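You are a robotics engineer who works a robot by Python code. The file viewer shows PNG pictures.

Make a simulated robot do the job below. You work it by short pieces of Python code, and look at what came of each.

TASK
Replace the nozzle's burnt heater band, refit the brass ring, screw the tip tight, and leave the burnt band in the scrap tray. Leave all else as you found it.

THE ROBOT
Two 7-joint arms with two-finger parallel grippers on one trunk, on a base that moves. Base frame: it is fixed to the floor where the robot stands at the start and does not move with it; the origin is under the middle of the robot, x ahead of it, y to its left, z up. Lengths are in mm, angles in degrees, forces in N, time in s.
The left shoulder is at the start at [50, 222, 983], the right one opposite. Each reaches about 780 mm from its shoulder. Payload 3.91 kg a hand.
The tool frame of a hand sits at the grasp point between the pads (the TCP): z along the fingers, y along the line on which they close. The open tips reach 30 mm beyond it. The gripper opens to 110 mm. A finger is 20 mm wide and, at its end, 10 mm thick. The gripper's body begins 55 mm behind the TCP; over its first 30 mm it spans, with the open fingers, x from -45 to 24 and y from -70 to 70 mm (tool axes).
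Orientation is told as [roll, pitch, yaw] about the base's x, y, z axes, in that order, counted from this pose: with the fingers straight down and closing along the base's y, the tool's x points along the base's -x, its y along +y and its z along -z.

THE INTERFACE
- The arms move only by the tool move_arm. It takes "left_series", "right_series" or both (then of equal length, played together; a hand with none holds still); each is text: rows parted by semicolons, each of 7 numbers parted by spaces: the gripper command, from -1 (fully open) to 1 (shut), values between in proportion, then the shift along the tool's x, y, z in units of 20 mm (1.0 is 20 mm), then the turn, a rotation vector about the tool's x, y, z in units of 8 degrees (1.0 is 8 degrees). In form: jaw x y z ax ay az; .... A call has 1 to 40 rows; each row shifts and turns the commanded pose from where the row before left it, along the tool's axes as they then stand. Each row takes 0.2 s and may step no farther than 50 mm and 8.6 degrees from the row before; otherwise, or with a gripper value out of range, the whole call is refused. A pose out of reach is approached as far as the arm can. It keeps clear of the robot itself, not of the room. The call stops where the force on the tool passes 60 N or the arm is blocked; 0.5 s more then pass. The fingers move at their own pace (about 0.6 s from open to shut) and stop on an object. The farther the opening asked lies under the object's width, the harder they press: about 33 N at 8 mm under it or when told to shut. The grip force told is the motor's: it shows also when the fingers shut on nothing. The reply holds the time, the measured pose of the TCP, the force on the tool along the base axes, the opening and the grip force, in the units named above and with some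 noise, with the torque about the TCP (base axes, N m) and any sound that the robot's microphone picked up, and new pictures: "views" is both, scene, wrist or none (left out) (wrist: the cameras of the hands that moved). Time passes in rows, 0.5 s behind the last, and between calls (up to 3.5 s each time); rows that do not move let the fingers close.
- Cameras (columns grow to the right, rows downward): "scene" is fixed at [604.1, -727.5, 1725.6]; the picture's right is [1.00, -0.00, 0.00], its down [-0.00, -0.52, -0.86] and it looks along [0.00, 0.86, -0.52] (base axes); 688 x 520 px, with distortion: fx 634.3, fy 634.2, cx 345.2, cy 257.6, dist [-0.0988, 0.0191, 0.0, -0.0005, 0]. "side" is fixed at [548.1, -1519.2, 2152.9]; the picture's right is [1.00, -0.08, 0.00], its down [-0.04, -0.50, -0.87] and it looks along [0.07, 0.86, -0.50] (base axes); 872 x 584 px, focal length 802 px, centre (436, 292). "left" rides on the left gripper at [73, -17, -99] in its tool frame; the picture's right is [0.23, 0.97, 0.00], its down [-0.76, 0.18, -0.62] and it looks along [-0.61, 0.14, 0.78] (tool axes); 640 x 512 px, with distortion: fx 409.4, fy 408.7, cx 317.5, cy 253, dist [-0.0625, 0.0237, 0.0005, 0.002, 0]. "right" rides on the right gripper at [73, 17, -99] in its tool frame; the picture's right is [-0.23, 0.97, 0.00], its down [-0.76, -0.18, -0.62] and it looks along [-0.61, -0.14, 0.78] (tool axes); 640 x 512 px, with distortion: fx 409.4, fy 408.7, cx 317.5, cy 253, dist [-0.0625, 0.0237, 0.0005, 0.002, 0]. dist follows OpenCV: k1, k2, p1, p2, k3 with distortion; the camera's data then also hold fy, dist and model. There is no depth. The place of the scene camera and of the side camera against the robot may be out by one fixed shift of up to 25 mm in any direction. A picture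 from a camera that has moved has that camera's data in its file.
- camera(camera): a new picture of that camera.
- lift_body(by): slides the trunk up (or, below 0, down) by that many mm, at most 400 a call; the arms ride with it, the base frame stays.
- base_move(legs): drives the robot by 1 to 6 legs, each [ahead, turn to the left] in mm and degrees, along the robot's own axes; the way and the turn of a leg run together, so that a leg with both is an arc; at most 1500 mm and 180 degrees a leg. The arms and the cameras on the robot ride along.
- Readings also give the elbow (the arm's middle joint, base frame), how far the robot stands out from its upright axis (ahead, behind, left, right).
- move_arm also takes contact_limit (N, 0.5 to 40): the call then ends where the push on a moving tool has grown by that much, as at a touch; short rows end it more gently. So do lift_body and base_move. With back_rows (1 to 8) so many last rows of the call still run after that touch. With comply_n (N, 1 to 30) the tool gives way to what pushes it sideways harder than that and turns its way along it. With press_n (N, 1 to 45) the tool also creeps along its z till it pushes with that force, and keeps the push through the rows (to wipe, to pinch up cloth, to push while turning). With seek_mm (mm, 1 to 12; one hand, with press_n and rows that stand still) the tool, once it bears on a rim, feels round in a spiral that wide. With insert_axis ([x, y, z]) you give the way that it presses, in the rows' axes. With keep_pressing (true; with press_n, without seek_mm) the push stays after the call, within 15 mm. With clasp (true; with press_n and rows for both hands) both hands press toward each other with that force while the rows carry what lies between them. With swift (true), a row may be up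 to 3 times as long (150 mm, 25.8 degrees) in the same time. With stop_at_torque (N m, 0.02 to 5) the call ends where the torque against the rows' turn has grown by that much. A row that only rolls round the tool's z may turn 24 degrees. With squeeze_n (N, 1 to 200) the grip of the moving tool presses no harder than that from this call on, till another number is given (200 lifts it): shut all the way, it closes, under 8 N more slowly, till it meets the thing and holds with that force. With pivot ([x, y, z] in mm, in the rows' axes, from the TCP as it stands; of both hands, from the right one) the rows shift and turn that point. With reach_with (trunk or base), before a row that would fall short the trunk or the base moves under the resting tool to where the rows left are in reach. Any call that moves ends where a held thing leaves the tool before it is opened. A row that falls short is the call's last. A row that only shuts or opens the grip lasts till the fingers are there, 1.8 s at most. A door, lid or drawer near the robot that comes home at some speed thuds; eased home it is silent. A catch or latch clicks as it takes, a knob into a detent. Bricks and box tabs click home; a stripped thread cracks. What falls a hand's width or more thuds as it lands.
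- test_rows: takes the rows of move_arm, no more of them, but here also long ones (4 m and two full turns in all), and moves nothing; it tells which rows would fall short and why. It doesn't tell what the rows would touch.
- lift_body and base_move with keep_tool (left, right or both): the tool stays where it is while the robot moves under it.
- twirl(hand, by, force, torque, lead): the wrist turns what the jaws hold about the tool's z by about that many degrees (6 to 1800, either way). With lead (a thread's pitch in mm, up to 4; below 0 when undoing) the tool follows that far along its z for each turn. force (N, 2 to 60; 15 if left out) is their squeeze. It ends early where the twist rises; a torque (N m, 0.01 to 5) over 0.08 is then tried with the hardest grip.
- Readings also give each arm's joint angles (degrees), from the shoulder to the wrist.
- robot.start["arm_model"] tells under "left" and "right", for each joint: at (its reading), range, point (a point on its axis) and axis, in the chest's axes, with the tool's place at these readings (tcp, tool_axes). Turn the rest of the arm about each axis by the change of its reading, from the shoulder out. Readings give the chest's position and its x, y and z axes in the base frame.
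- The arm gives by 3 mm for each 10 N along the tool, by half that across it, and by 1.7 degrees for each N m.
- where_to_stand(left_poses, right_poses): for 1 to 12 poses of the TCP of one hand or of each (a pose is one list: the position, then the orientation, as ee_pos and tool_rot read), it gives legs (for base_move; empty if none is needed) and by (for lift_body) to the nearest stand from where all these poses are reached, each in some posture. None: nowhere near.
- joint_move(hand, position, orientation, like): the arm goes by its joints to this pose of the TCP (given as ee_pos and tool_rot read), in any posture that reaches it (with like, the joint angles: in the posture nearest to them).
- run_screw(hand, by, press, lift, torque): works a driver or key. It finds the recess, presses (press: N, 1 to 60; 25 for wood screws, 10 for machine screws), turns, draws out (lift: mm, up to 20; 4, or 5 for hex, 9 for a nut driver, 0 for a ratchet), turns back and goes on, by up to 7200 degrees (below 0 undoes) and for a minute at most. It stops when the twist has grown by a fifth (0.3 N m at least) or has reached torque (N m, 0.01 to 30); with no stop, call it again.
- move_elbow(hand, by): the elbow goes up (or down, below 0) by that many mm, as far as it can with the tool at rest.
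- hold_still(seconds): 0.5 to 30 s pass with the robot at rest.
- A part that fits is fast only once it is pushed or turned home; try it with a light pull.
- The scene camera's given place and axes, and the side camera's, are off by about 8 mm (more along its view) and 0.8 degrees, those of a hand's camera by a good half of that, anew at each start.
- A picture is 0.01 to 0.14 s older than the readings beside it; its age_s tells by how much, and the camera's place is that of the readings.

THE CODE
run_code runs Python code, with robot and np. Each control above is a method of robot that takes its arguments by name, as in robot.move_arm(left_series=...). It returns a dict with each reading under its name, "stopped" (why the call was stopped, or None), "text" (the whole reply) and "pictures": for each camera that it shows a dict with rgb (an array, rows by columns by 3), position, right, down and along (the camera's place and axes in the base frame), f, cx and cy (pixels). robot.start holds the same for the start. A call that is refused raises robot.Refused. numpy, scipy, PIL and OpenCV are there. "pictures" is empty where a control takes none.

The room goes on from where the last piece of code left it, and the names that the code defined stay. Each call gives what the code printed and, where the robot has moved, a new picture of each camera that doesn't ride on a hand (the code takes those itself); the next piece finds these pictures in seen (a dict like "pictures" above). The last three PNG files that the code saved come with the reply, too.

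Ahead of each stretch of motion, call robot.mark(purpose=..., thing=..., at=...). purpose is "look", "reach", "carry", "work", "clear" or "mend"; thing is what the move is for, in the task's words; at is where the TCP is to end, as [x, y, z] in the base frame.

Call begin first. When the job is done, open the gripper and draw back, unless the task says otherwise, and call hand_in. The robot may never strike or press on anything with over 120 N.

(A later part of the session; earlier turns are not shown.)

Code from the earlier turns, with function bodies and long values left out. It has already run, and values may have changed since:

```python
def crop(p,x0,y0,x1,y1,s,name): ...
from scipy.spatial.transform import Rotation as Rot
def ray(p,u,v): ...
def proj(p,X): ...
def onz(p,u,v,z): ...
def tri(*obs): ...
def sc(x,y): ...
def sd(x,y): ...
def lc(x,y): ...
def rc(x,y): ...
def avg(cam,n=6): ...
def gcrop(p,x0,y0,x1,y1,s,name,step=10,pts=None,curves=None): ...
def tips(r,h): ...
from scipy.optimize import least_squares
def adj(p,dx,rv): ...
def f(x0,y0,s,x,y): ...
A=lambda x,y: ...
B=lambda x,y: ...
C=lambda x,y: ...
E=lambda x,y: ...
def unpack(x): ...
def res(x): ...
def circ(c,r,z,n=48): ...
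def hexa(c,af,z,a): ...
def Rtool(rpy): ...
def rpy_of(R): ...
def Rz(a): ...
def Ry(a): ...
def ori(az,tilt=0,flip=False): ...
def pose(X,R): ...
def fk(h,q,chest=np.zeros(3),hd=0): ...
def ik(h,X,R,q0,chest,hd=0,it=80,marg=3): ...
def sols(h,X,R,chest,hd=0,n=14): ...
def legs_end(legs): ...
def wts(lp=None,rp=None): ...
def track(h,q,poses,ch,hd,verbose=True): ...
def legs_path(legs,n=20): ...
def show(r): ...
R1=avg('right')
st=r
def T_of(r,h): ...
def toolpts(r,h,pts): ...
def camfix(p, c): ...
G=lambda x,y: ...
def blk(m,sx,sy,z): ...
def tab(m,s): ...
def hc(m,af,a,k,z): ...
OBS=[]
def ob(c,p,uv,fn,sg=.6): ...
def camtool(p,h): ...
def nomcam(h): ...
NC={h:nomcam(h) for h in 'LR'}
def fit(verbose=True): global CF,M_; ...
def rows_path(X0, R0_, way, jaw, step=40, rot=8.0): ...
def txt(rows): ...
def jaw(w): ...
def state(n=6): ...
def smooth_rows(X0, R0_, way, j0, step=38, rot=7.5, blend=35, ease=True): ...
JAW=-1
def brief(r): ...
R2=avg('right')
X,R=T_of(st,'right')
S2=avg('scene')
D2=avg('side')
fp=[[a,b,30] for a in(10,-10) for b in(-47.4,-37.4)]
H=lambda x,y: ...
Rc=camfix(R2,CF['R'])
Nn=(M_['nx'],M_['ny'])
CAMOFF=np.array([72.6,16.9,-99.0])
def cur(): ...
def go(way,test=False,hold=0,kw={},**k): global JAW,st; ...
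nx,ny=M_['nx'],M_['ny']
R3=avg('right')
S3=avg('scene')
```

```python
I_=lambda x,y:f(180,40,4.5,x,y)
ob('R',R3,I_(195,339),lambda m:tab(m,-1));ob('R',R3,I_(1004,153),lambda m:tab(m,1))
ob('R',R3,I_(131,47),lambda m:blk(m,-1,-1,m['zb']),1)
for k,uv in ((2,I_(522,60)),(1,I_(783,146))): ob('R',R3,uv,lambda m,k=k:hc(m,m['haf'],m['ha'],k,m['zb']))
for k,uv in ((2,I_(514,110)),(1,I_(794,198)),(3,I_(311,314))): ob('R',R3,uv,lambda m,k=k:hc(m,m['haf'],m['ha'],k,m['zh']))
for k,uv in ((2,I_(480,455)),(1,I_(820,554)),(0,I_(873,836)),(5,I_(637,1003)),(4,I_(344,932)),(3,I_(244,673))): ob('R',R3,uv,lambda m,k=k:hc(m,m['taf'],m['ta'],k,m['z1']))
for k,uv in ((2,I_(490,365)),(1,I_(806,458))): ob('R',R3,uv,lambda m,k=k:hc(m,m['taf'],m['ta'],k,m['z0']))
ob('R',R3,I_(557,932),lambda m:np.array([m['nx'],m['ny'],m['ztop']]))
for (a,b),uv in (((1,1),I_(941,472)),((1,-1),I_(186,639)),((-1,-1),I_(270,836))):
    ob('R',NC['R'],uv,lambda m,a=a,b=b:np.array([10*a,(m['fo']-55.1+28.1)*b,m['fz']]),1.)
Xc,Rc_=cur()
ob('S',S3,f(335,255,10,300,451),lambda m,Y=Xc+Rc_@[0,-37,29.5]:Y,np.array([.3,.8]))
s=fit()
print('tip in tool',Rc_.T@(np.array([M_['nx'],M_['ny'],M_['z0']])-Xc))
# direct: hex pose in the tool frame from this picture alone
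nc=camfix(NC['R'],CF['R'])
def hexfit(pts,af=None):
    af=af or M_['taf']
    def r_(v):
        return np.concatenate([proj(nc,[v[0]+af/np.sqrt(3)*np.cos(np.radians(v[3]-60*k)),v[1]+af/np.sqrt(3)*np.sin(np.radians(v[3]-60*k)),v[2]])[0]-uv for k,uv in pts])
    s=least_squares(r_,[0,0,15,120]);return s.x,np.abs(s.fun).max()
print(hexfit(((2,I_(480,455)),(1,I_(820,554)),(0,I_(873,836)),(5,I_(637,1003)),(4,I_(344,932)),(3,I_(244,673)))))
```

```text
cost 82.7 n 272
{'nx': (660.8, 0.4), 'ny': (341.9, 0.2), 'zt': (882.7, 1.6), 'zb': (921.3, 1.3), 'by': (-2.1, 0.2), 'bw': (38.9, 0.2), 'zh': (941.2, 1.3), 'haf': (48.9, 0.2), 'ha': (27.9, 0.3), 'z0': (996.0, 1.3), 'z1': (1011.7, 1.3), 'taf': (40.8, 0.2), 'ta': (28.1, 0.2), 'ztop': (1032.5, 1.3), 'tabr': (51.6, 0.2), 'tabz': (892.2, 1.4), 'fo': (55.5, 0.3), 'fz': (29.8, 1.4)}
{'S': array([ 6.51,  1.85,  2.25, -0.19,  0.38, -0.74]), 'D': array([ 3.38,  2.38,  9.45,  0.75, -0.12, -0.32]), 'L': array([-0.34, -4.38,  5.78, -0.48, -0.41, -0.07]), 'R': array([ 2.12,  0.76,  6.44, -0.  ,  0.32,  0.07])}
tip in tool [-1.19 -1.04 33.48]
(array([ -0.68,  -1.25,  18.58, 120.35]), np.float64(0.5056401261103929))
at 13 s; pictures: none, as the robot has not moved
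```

```python
def rows_do(rows,**kw):
    global st,JAW
    st=robot.move_arm(right_series=txt(rows),views='none',**kw);JAW=rows[-1][0];brief(st);print('   cur',cur()[0]);return st
robot.mark(purpose='work',thing='nozzle tip',at=[nx,ny,1028.5])
rows_do([[jaw(46),-0.9/20,-1.1/20,1./20,0,0,0],[1,0,0,0,0,0,0],[1,0,0,0,0,0,0]])
R4=avg('right');gcrop(R4,180,40,440,300,4.5,'a.png',20)
```

```text
stopped: None | t 13.9 | pos [661.1, 341.7, 1029.4] rot [-0.1, 0.3, -1.8] F [-3.2, 0.6, 0.1] M [0.04, -0.03, 0.01] open 41.1 grip 33.3 q [122.7, 23.0, -114.5, 119.7, 112.9, -67.5, 104.9] elbow [706.8, 74.7, 1320.8] chest [330.5, 294.6, 1177.2]
   >> right joints allow a turn about the tool's z of: [100.0, -280.0]
   cur [ 660.55  341.49 1028.93]
at 14 s; pictures: scene, side, a.png
```

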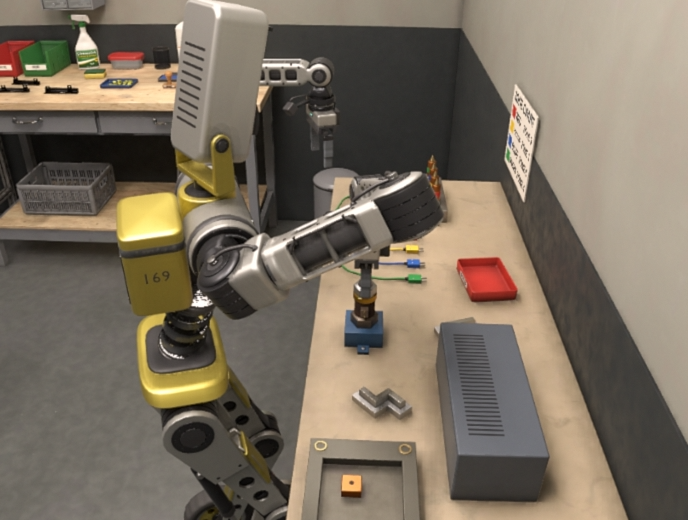

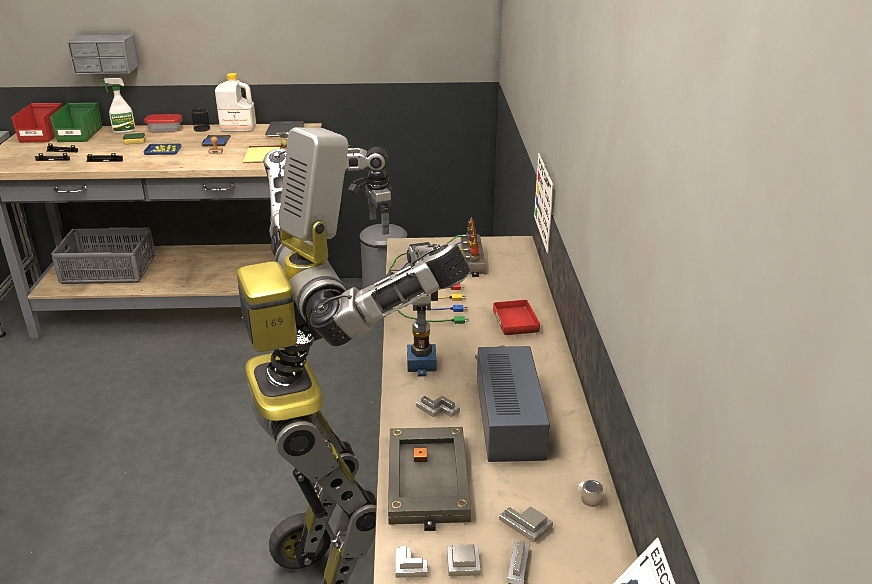

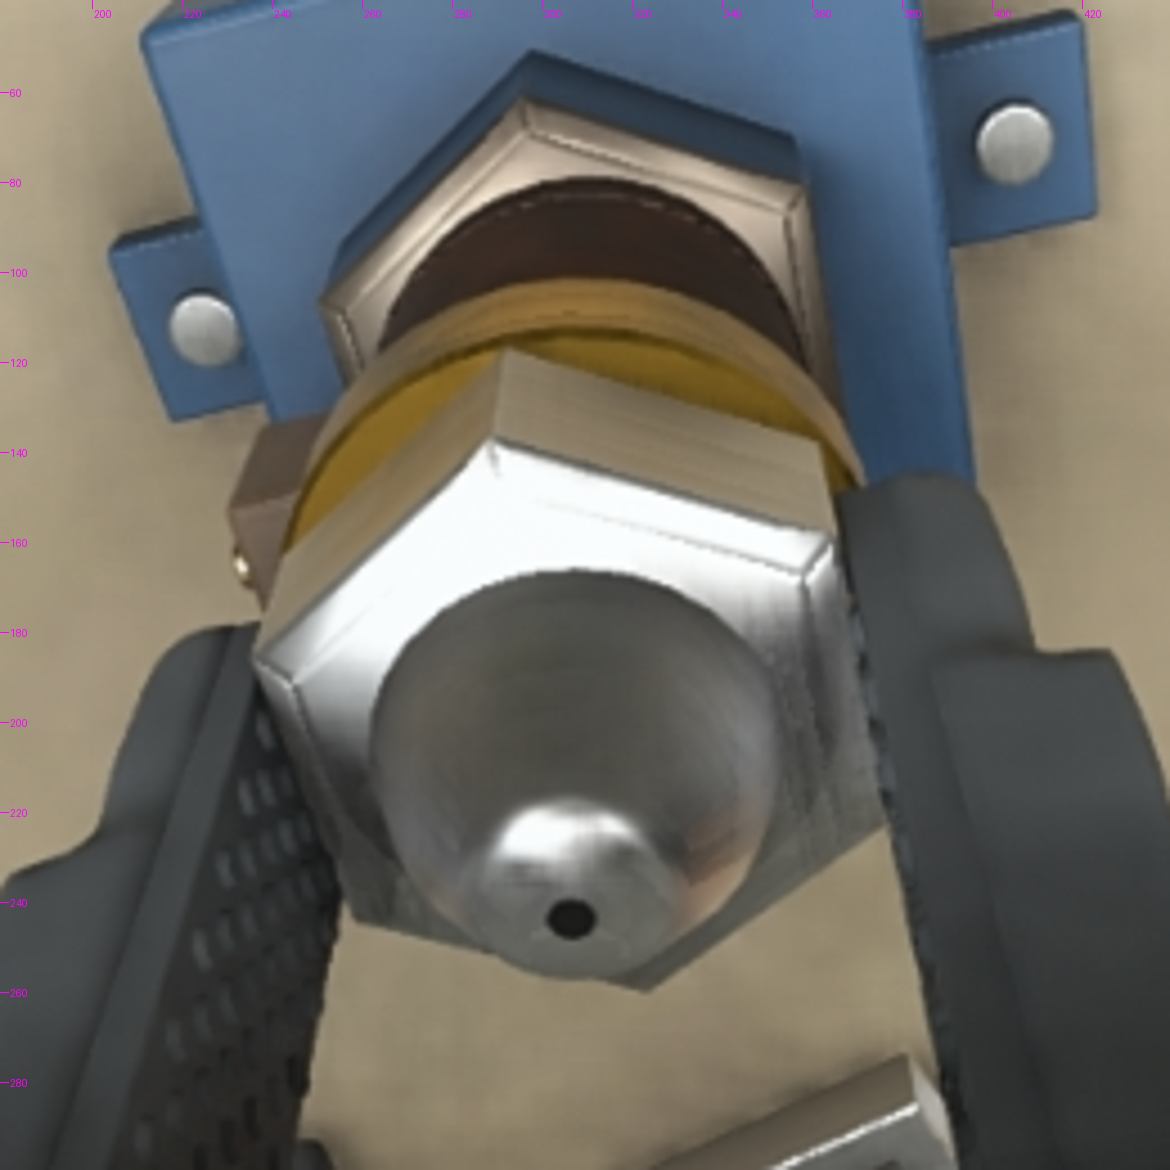

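```python
Xtip0,Rtip0=cur()
st=robot.twirl(hand='right',by=-1080,force=30,torque=2.0,lead=-2);brief(st);print(cur()[0])
R5=avg('right');S5=avg('scene');gcrop(R5,180,20,440,300,4,'a.png',20);gcrop(S5,335,245,395,335,10,'b.png',10)
```

```text
stopped: None | t 74.6 | pos [661.4, 340.1, 1033.8] rot [0.6, 0.6, -101.8] F [-0.6, -0.2, 0.1] M [0.02, -0.01, -0.01] open 63.2 grip 0.1 q [84.3, 26.6, -75.6, 120.9, 90.8, -102.5, -146.8] elbow [741.9, 70.2, 1157.8] chest [331.0, 294.8, 1181.3]
   >> fingers rolled: -980.0
   >> strokes: 6
[ 661.12  340.   1034.24]
at 75 s; pictures: scene, side, a.png, b.png
```

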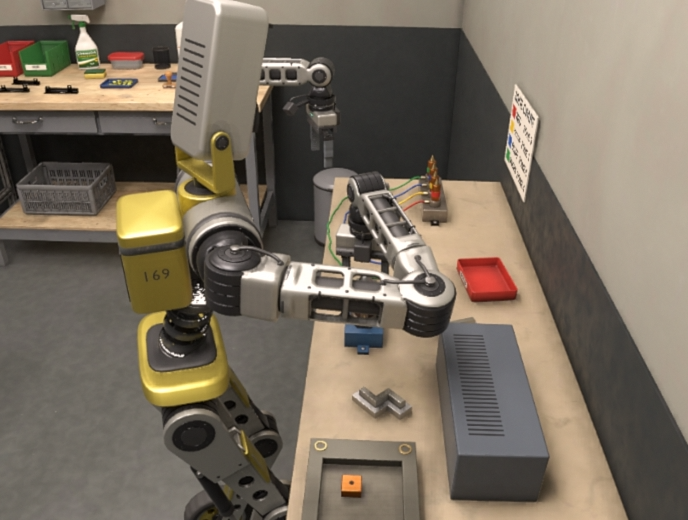

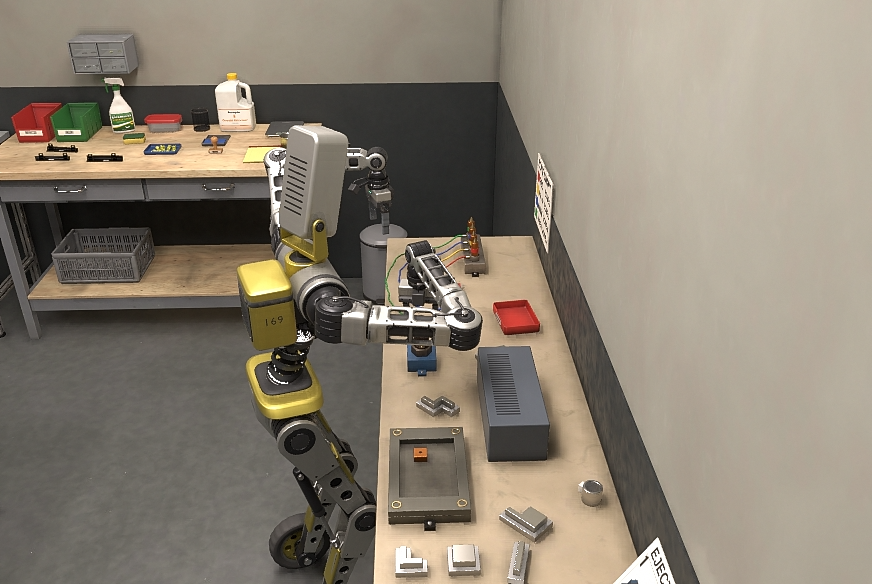

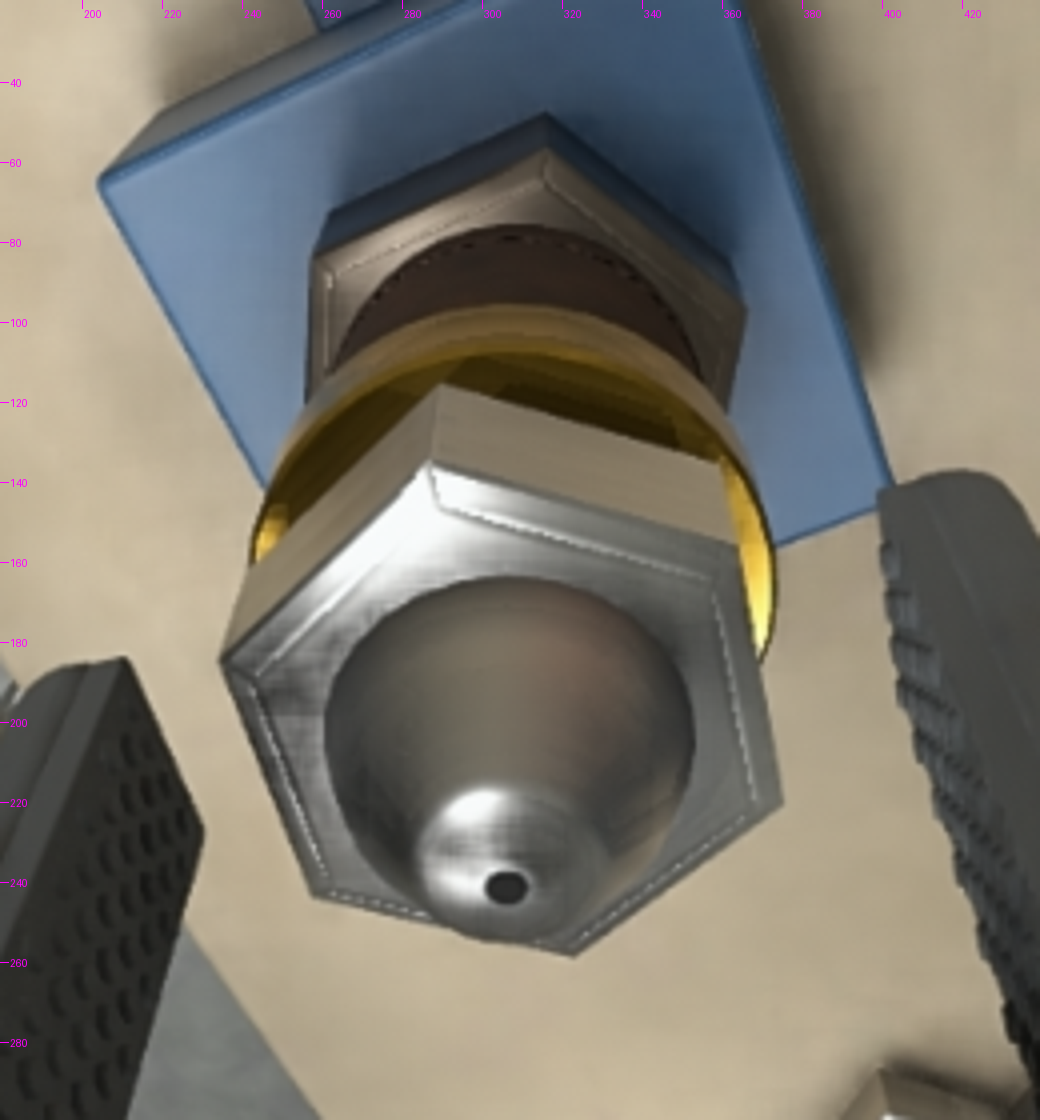

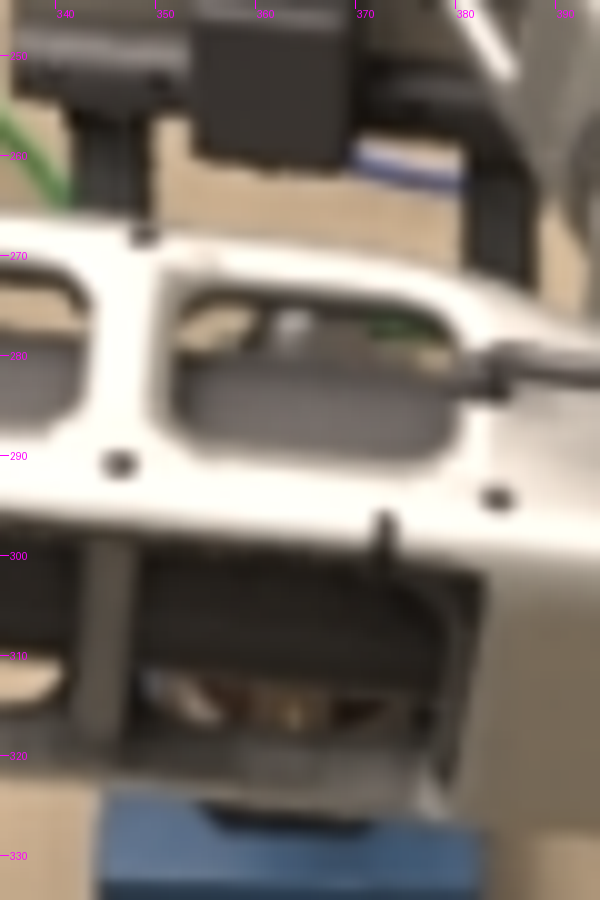

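```python
J_=lambda x,y:f(180,20,4,x,y)
print('before',hexfit(((2,I_(492,437)),(1,I_(834,538)),(5,I_(647,992)),(4,I_(357,921)),(3,I_(254,660)))))
print('now',hexfit(((2,J_(430,461)),(1,J_(739,548)),(0,J_(784,804)),(5,J_(574,958)),(4,J_(314,895)),(3,J_(220,660)))))
# yaw -101.8: the camera stands at azimuth 78
for k,uv in ((0,J_(545,112)),(1,J_(330,212))): ob('R',R5,uv,lambda m,k=k:hc(m,m['haf'],m['ha'],k,m['zb']))
for k,uv in ((0,J_(547,148)),(1,J_(312,260)),(5,J_(746,311))): ob('R',R5,uv,lambda m,k=k:hc(m,m['haf'],m['ha'],k,m['zh']))
Rc=camfix(R5,CF['R'])
print([ (proj(Rc,fn(M_))[0]-uv).round(1) for c,p,uv,fn,sg in OBS[-5:]])
print(proj(Rc,[hc(M_,M_['haf'],M_['ha'],k,M_['zh']) for k in range(6)]),J_(547,148),J_(312,260),J_(746,311))
print(proj(Rc,blk(M_,1,1,M_['zb'])),J_(96,183))
```

```text
before (array([  0.13,  -0.2 ,  18.76, 120.26]), np.float64(0.38695335283844656))
now (array([  1.09,  -0.25,  18.23, 119.89]), np.float64(0.5532261737169506))
[array([-0.9, -1.3]), array([-0.9, -1.5]), array([-1.1, -0.9]), array([-0.9, -2.2]), array([-1.1, -1.7])]
[[315.17  55.56]
 [256.6   82.27]
 [254.19 142.  ]
 [301.47 173.46]
 [353.85 153.06]
 [364.89  95.51]] (316.25, 56.5) (257.5, 84.5) (366.0, 97.25)
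[[354.22 -10.07]] (203.5, 65.25)
at 75 s; pictures: none, as the robot has not moved
```

```python
OBS[-5:]=[(c,p,uv,fn,1.5) for c,p,uv,fn,sg in OBS[-5:]]
st=robot.twirl(hand='right',by=-1080,force=30,torque=2.0,lead=-2);brief(st);print(cur()[0])
R6=avg('right');gcrop(R6,180,20,440,300,4,'a.png',20)
```

```text
stopped: it has come off its thread and is still held | t 152.5 | pos [662.0, 340.3, 1043.8] rot [-1.1, 1.0, 172.5] F [1.0, -0.7, -3.2] M [0.02, 0.0, 0.02] open 41.1 grip 32.2 q [88.2, 27.2, -77.6, 120.7, 93.2, -100.3, -61.4] elbow [743.0, 65.1, 1176.2] chest [331.2, 294.3, 1182.4]
   >> fingers rolled: -814.0
   >> strokes: 7
   >> stopped: it has come off its thread and is still held
[ 662.05  340.24 1043.15]
at 153 s; pictures: scene, side, a.png
```

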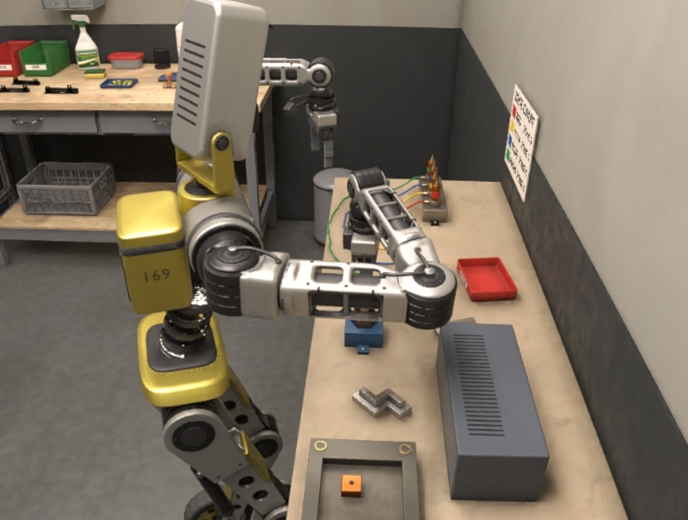

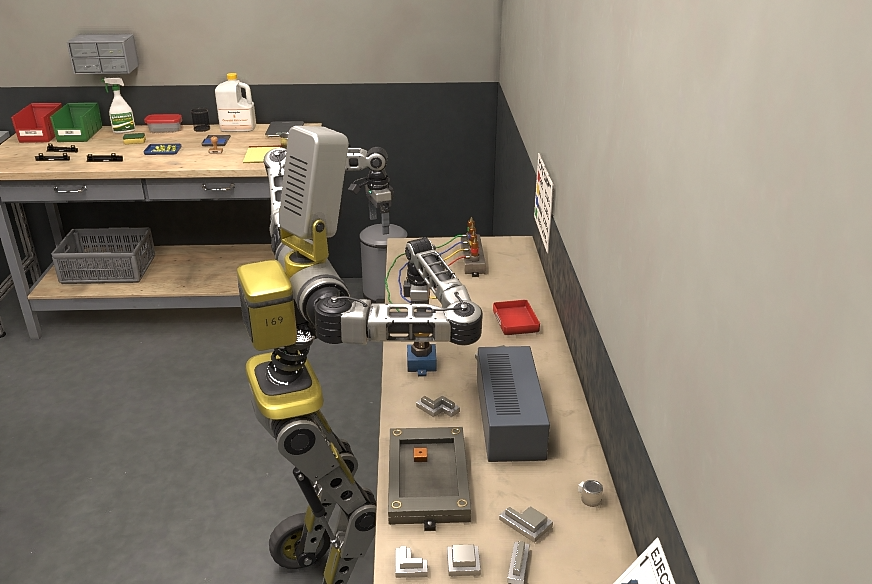

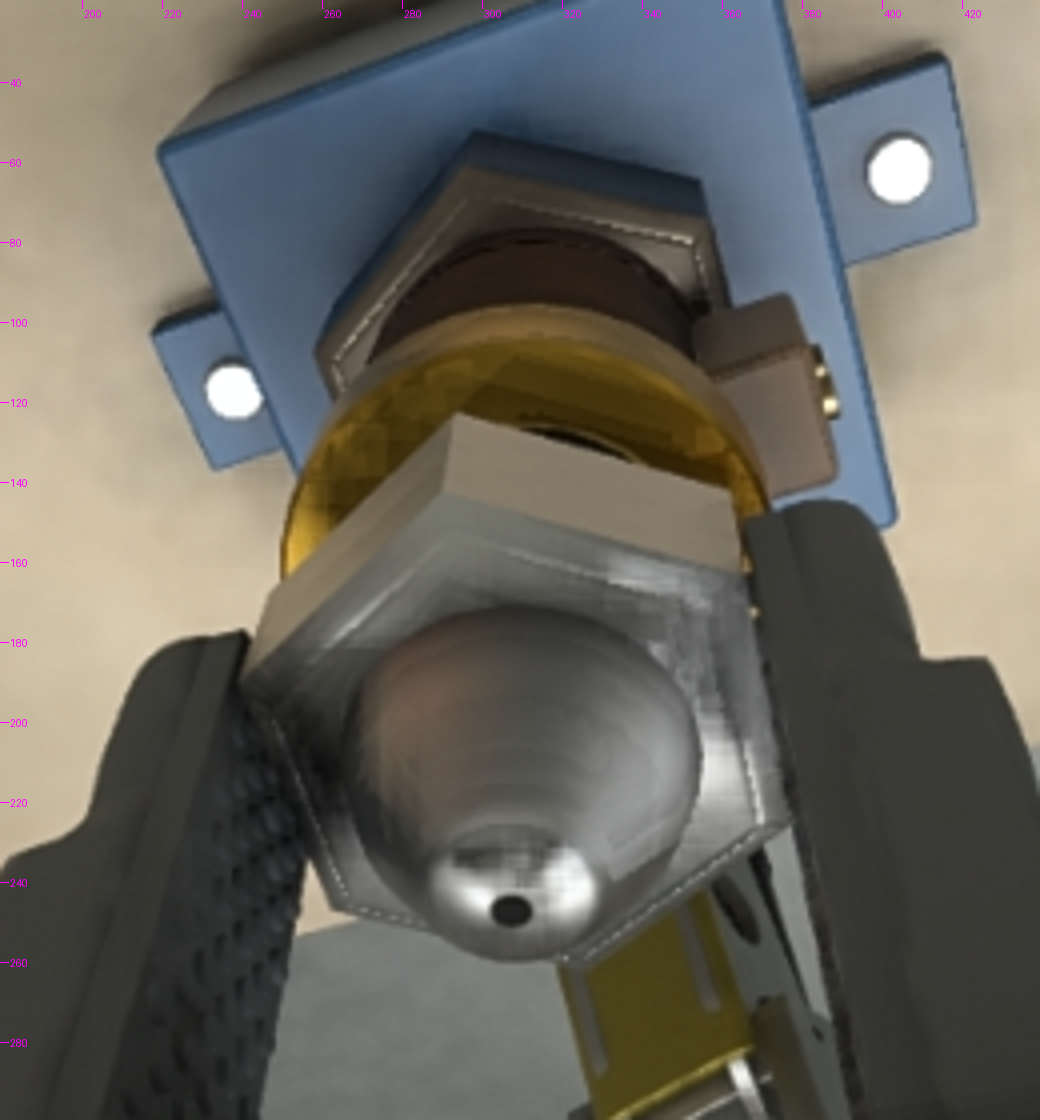

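```python
def tipfit(top,bot,hole):
    r0=M_['taf']/np.sqrt(3);h1=M_['z1']-M_['z0'];h2=M_['ztop']-M_['z1']
    def r_(v):
        R=Rot.from_rotvec(np.radians([v[4],v[5],0])).as_matrix();c=v[:3]
        P_=lambda k,z:c+R@[r0*np.cos(np.radians(v[3]-60*k)),r0*np.sin(np.radians(v[3]-60*k)),z]
        return np.concatenate([proj(nc,P_(k,0))[0]-uv for k,uv in top]+[proj(nc,P_(k,h1))[0]-uv for k,uv in bot]+[proj(nc,c+R@[0,0,-h2])[0]-hole])
    s=least_squares(r_,[0,0,15,120,0,0]);return s.x,round(np.abs(s.fun).max(),2)
print('R4',tipfit(((2,I_(492,437)),(1,I_(834,538)),(5,I_(647,992)),(4,I_(357,921)),(3,I_(254,660))),((2,I_(505,347)),(1,I_(820,440))),I_(571,918)))
print('R5',tipfit(((2,J_(430,461)),(1,J_(739,548)),(0,J_(784,804)),(5,J_(574,958)),(4,J_(314,895)),(3,J_(220,660))),((2,J_(441,384)),(1,J_(720,465))),J_(506,887)))
print('R6',tipfit(((2,J_(445,491)),(1,J_(741,574)),(5,J_(570,973)),(4,J_(333,908)),(3,J_(242,682))),((2,J_(456,413)),(1,J_(730,492))),J_(511,910)))
X6,R6_=cur();print('vertical in tool',R6_.T@[0,0,-1], np.degrees(R6_.T@[0,0,-1]))
R1c=camfix(R1,CF['R']);R2c=camfix(R2,CF['R'])
for nm,p,uv in (('cable',R1c,(985,55)),('cable',R1c,(880,190)),('plug',R1c,(790,370)),('L',R1c,(370,385)),('L',R1c,(470,358)),('box',R1c,(288,335)),('Z',R2c,(150,243)),('Z',R2c,(200,342)),('Z',R2c,(75,203)),('tray',R1c,(636,495)),('tray',R1c,(850,491))):
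    print(nm,onz(p,uv[0]/1.8,uv[1]/1.8,883))
gcrop(R6,230,100,400,280,6,'a.png',20)
```

```text
R4 (array([  0.43,  -0.08,  18.33, 120.11,  -0.58,  -0.07]), np.float64(0.56))
R5 (array([  1.  ,  -0.27,  18.45, 119.86,   0.15,  -0.52]), np.float64(0.38))
R6 (array([ -2.38,  -0.37,  20.6 , 120.09,  -0.86,  -0.41]), np.float64(2.56))
vertical in tool [-0.02  0.02  1.  ] [-1.    1.1  57.28]
cable [629.89 593.45 883.  ]
cable [696.07 565.19 883.  ]
plug [806.54 547.04 883.  ]
L [836.96 295.46 883.  ]
L [813.38 356.27 883.  ]
box [805.56 250.43 883.  ]
Z [660.46 168.22 883.  ]
Z [706.58 162.88 883.  ]
Z [637.82 148.92 883.  ]
tray [913.   468.48 883.  ]
tray [898.26 614.   883.  ]
at 153 s; pictures: a.png
```

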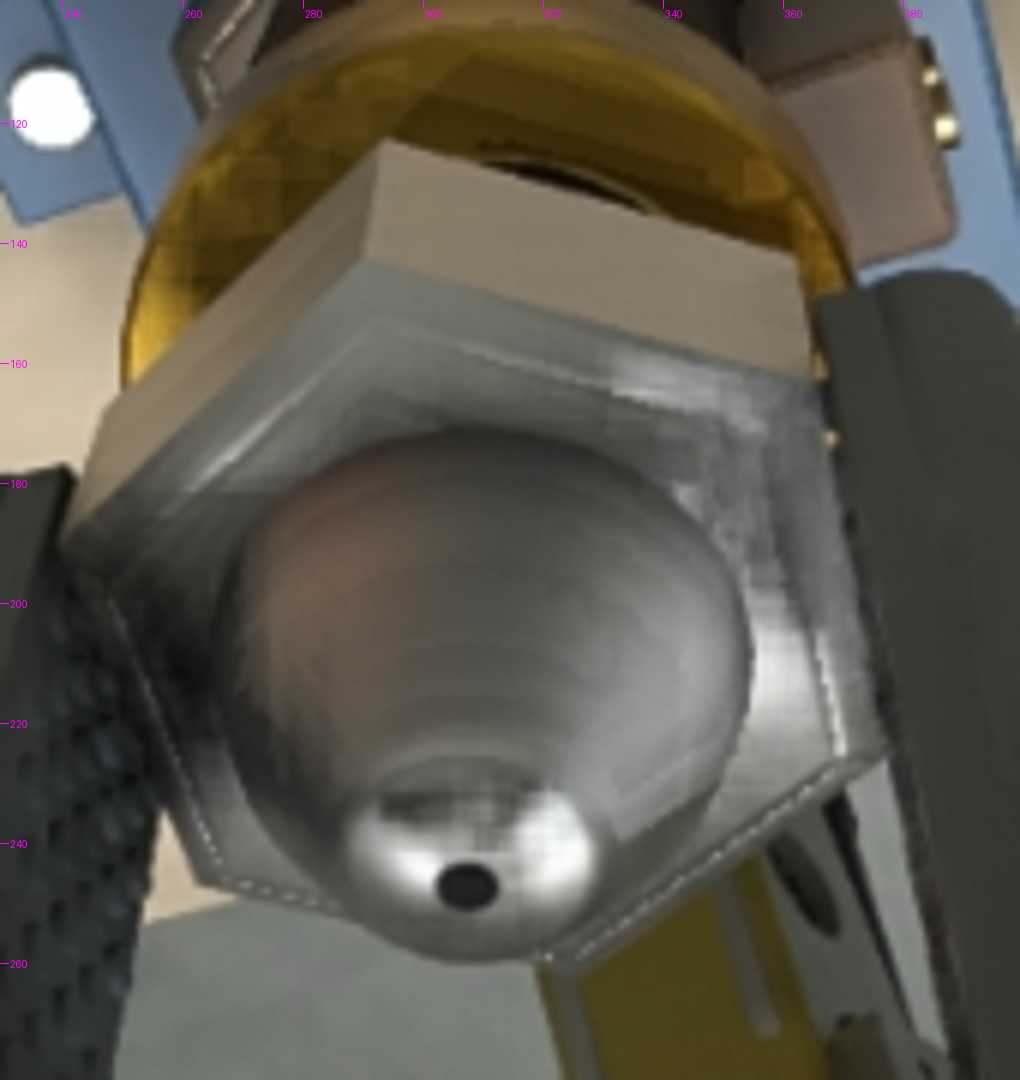

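```python
K_=lambda x,y:f(230,100,6,x,y)
print('R6',tipfit(((2,K_(368,258)),(1,K_(812,383)),(0,K_(888,750)),(5,K_(565,974)),(4,K_(198,880)),(3,K_(62,545))),((2,K_(386,139)),(1,K_(797,258)),(3,K_(105,408))),K_(467,887)))
JAW=1
TIPXY=np.array([745.,450.]);TIPYAW=205
robot.mark(purpose='carry',thing='nozzle tip',at=[745,450,918])
go([([X6[0],X6[1],1082],R6_,1),([735,437,1060],ori(200),1),([745,450,940],ori(TIPYAW),1)],step=30,blend=18)
R7=avg('right');crop(R7,0,0,640,512,1.8,'right.png')
```

```text
R6 (array([ -2.37,  -0.19,  20.59, 119.61,  -1.26,   0.05]), np.float64(1.87))
stopped: None | t 155.2 | pos [744.0, 448.9, 943.6] rot [0.1, -0.1, -155.0] F [0.4, 1.1, -1.9] M [0.03, -0.03, -0.01] open 41.1 grip 33.0 q [83.5, 9.2, -89.6, 83.8, 83.6, -88.8, -112.7] elbow [735.2, 159.1, 1141.8] chest [332.0, 294.5, 1176.6]
   >> right joints allow a turn about the tool's z of: [290.0, -60.0]
   cur [744.34 448.9  943.85]
at 155 s; pictures: scene, side, right.png
```

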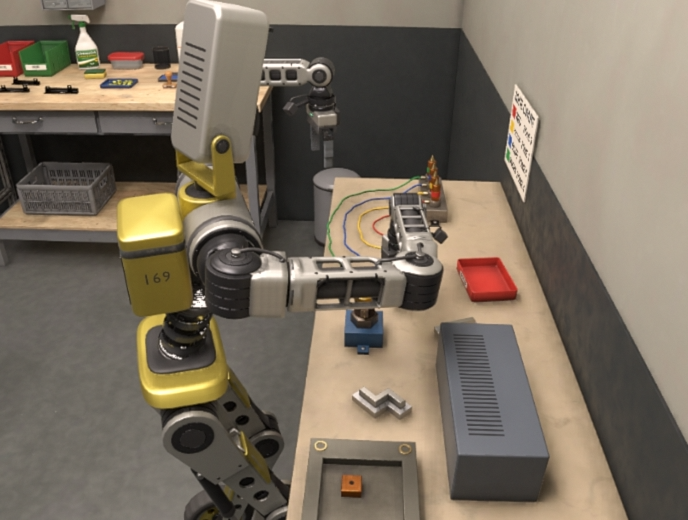

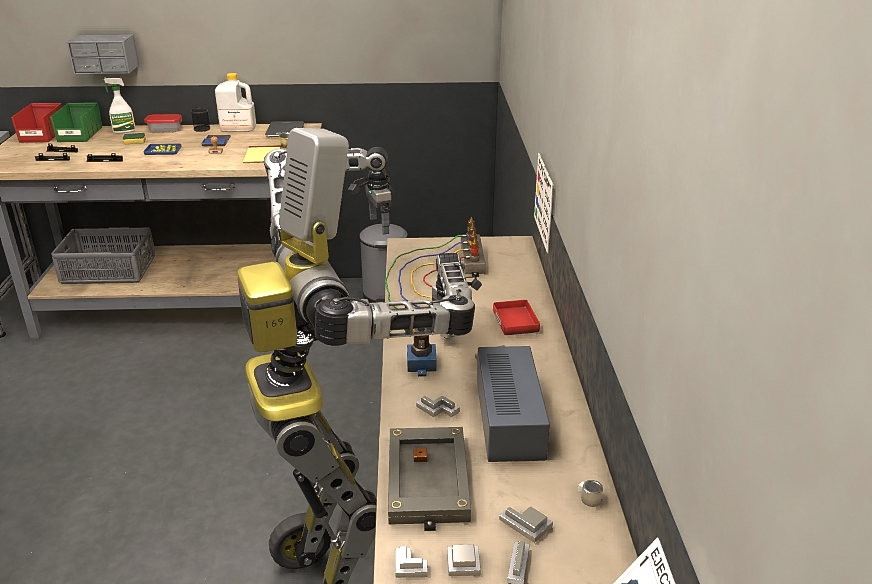

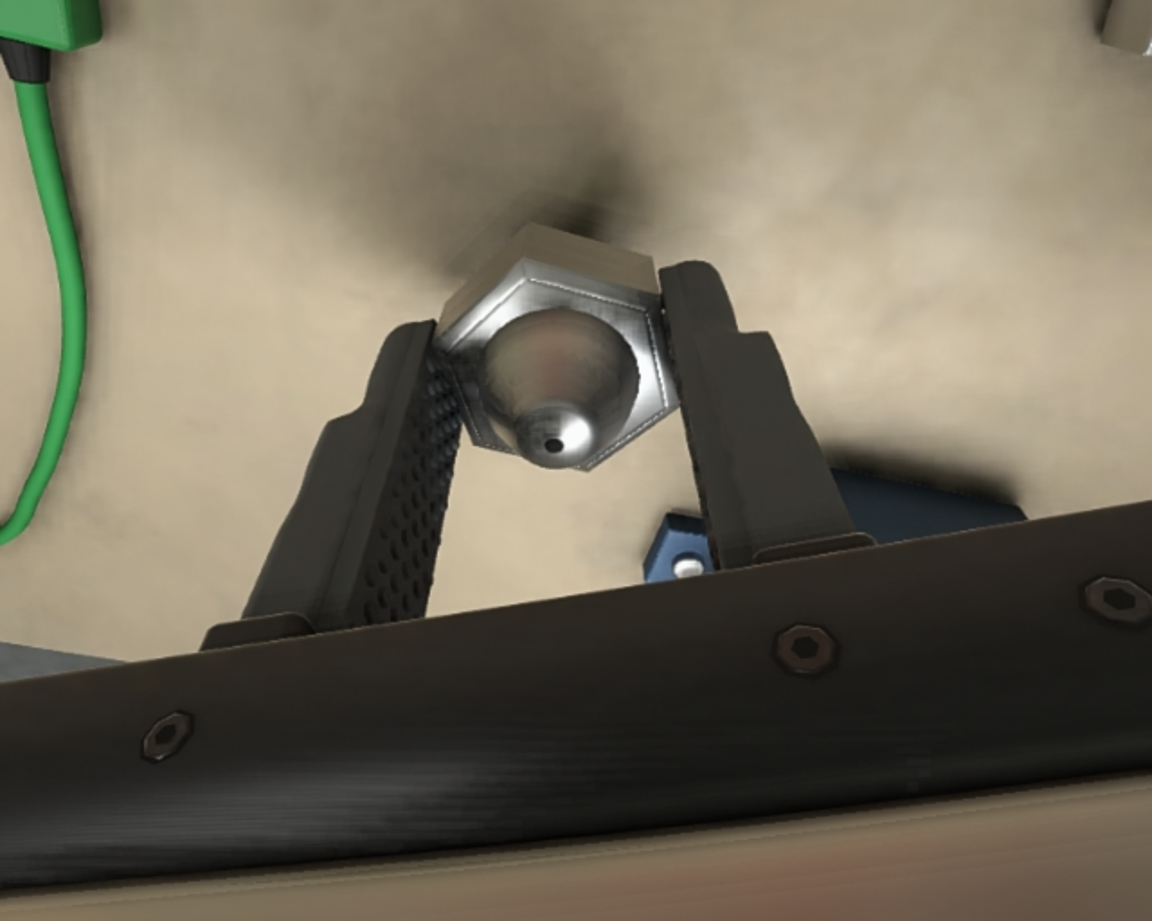

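```python
rows_do([[1,0,0,3/20,0,0,0]]*4+[[1,0,0,2/20,0,0,0]]*11,contact_limit=4)
R8=avg('right');gcrop(R8,180,60,440,300,4,'a.png',20)
```

```text
stopped: stopped in row 7 (right hand): the force on the tool changed by as much as was asked; the commanded pose now lies on the row's line, as far along as the tool got | t 157.1 | pos [744.5, 450.3, 928.1] rot [0.1, -0.1, -155.0] F [0.6, -0.1, -2.3] M [0.0, 0.02, -0.02] open 41.1 grip 32.6 q [81.9, 8.7, -90.4, 82.8, 82.2, -87.5, -113.1] elbow [733.9, 161.4, 1135.0] chest [331.9, 294.5, 1176.5]
   >> right joints allow a turn about the tool's z of: [300.0, -60.0]
   >> stopped in row 7 (right hand): the force on the tool changed by as much as was asked; the commanded pose now lies on the row's line, as far along as the tool got
   cur [744.39 450.3  927.95]
at 157 s; pictures: scene, side, a.png
```

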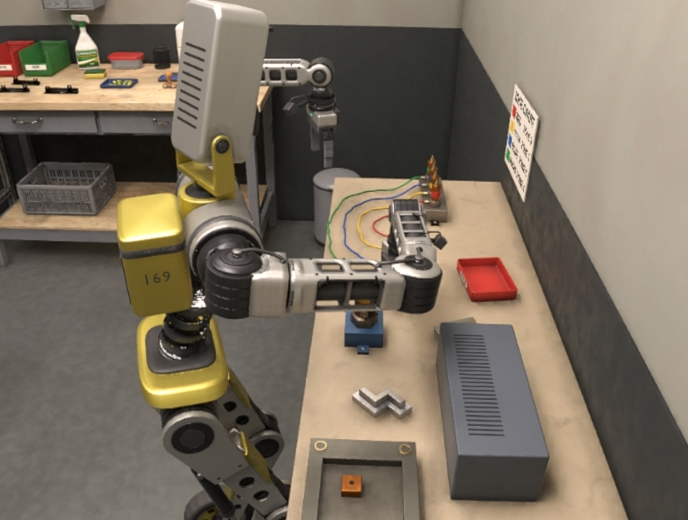

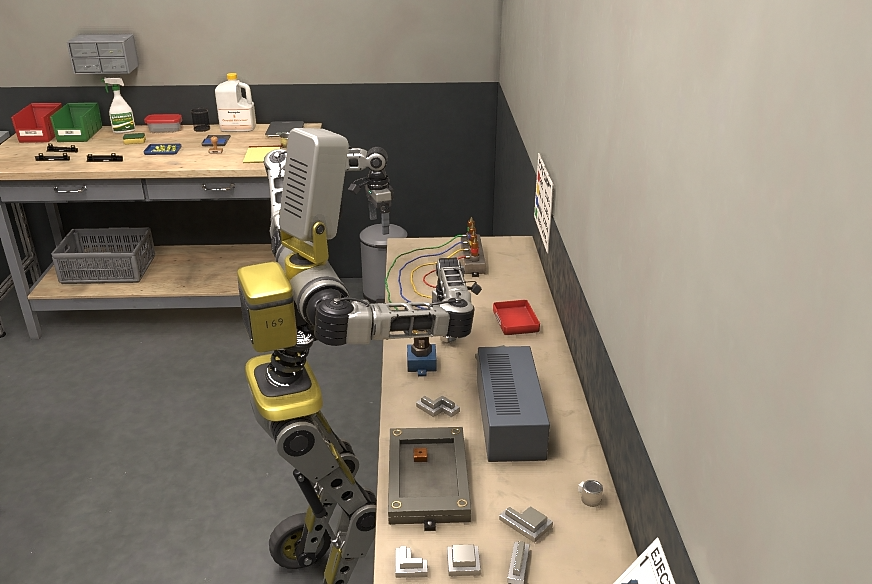

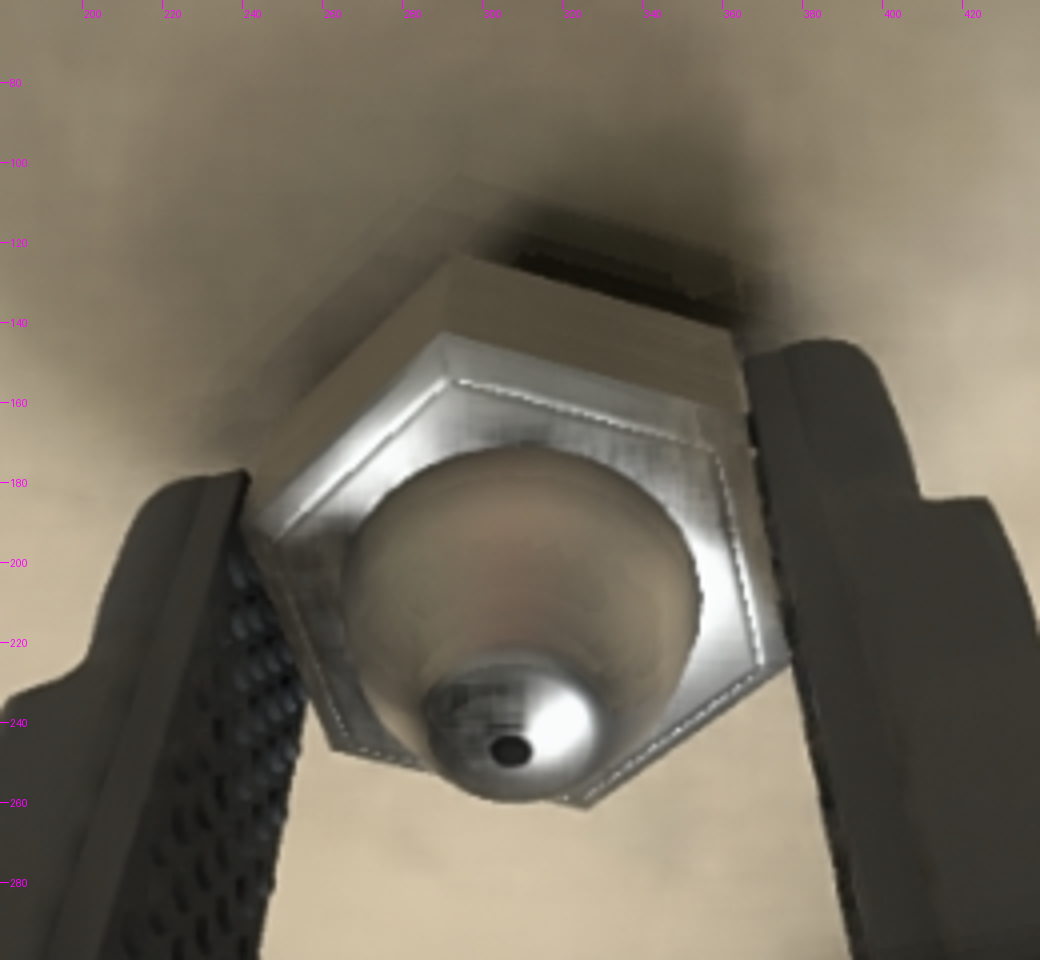

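```python
D8=avg('side');Dc=camfix(D8,CF['D']);X8,R8_=cur()
c8=X8+R8_@[-2.2,-.2,36.3]
gcrop(Dc,400,310,480,370,12,'a.png',10)
gcrop(Dc,400,310,480,370,12,'b.png',10,curves=[proj(Dc,hexa(c8,41,c8[2],TIPYAW+30)),proj(Dc,circ(c8,11,881.5))])
```

```text
at 157 s; pictures: a.png, b.png
```

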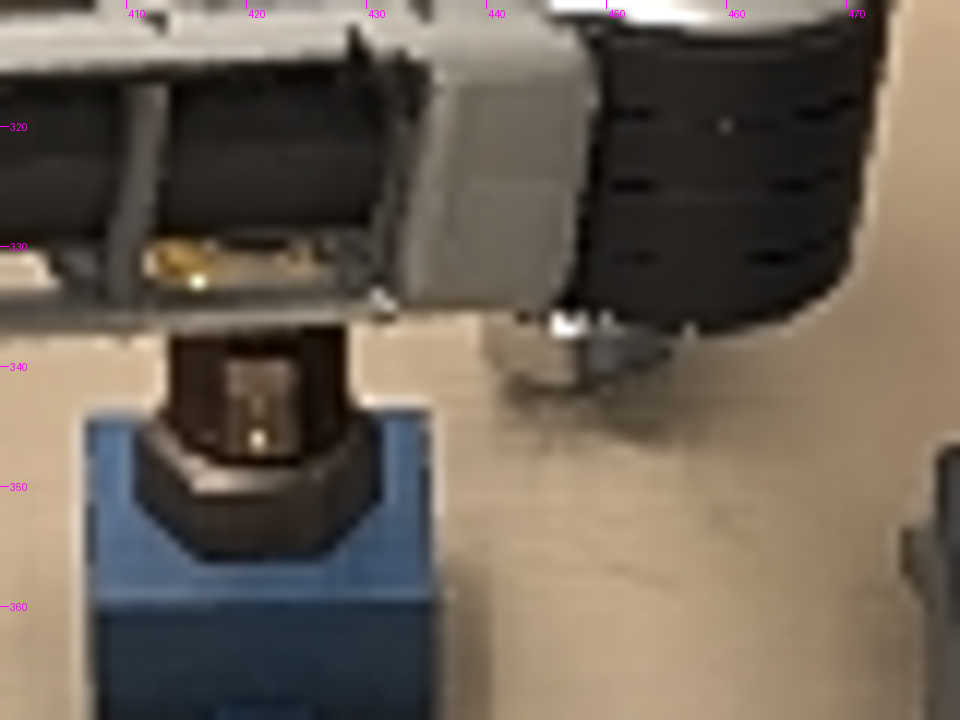

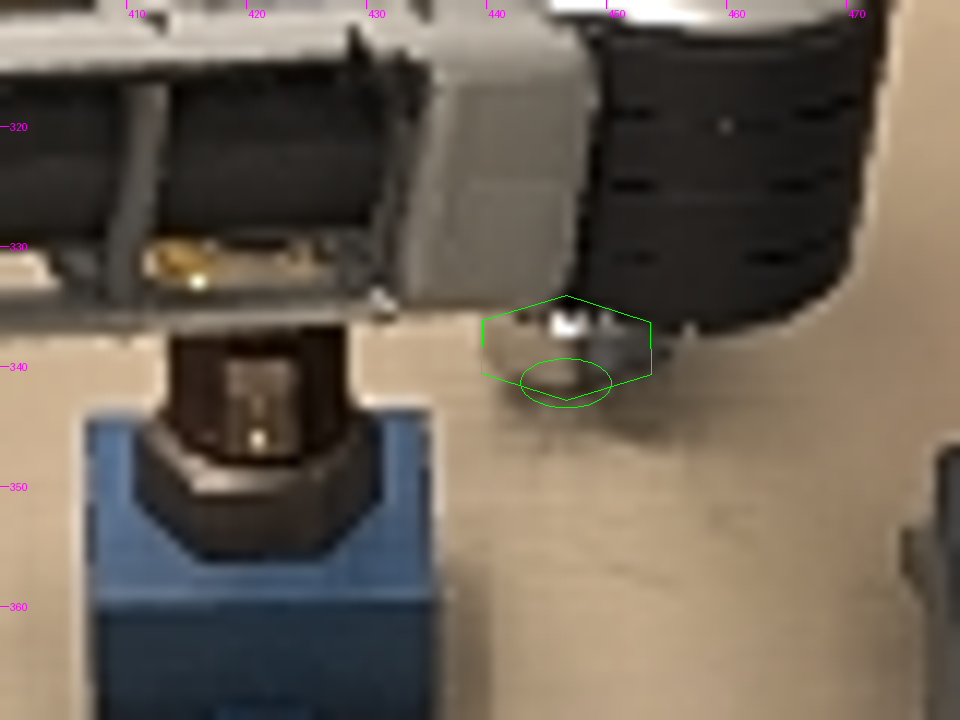

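```python
rows_do([[1,0,0,.9/20,0,0,0],[1,0,0,0,0,0,0],[1,0,0,0,0,0,0]])
XtipDown=cur()[0]
if st['right_contact_force'][2]>-1.0:
    robot.mark(purpose='clear',thing='nozzle tip',at=[745,450,1060])
    rows_do([[jaw(46),0,0,0,0,0,0],[jaw(62),0,0,0,0,0,0]])
R9=avg('right');gcrop(R9,180,60,440,300,4,'a.png',20)
```

```text
stopped: None | t 157.8 | pos [744.8, 449.2, 928.5] rot [0.1, -0.2, -155.0] F [-1.0, -0.9, -0.4] M [0.03, 0.04, 0.03] open 41.1 grip 32.8 q [81.9, 8.7, -90.4, 82.6, 82.3, -87.5, -113.4] elbow [733.9, 161.4, 1135.0] chest [331.8, 294.5, 1176.6]
   >> right joints allow a turn about the tool's z of: [300.0, -50.0]
   cur [745.11 449.82 928.31]
stopped: None | t 159.0 | pos [744.3, 449.9, 927.0] rot [0.1, -0.2, -155.0] F [-0.6, 0.4, -0.4] M [-0.01, 0.02, -0.01] open 62.1 grip 0.1 q [81.8, 8.7, -90.4, 82.5, 82.2, -87.4, -113.4] elbow [732.8, 163.5, 1131.3] chest [331.9, 294.5, 1176.6]
   >> right joints allow a turn about the tool's z of: [300.0, -50.0]
   cur [745.26 450.07 927.21]
at 159 s; pictures: scene, side, a.png
```

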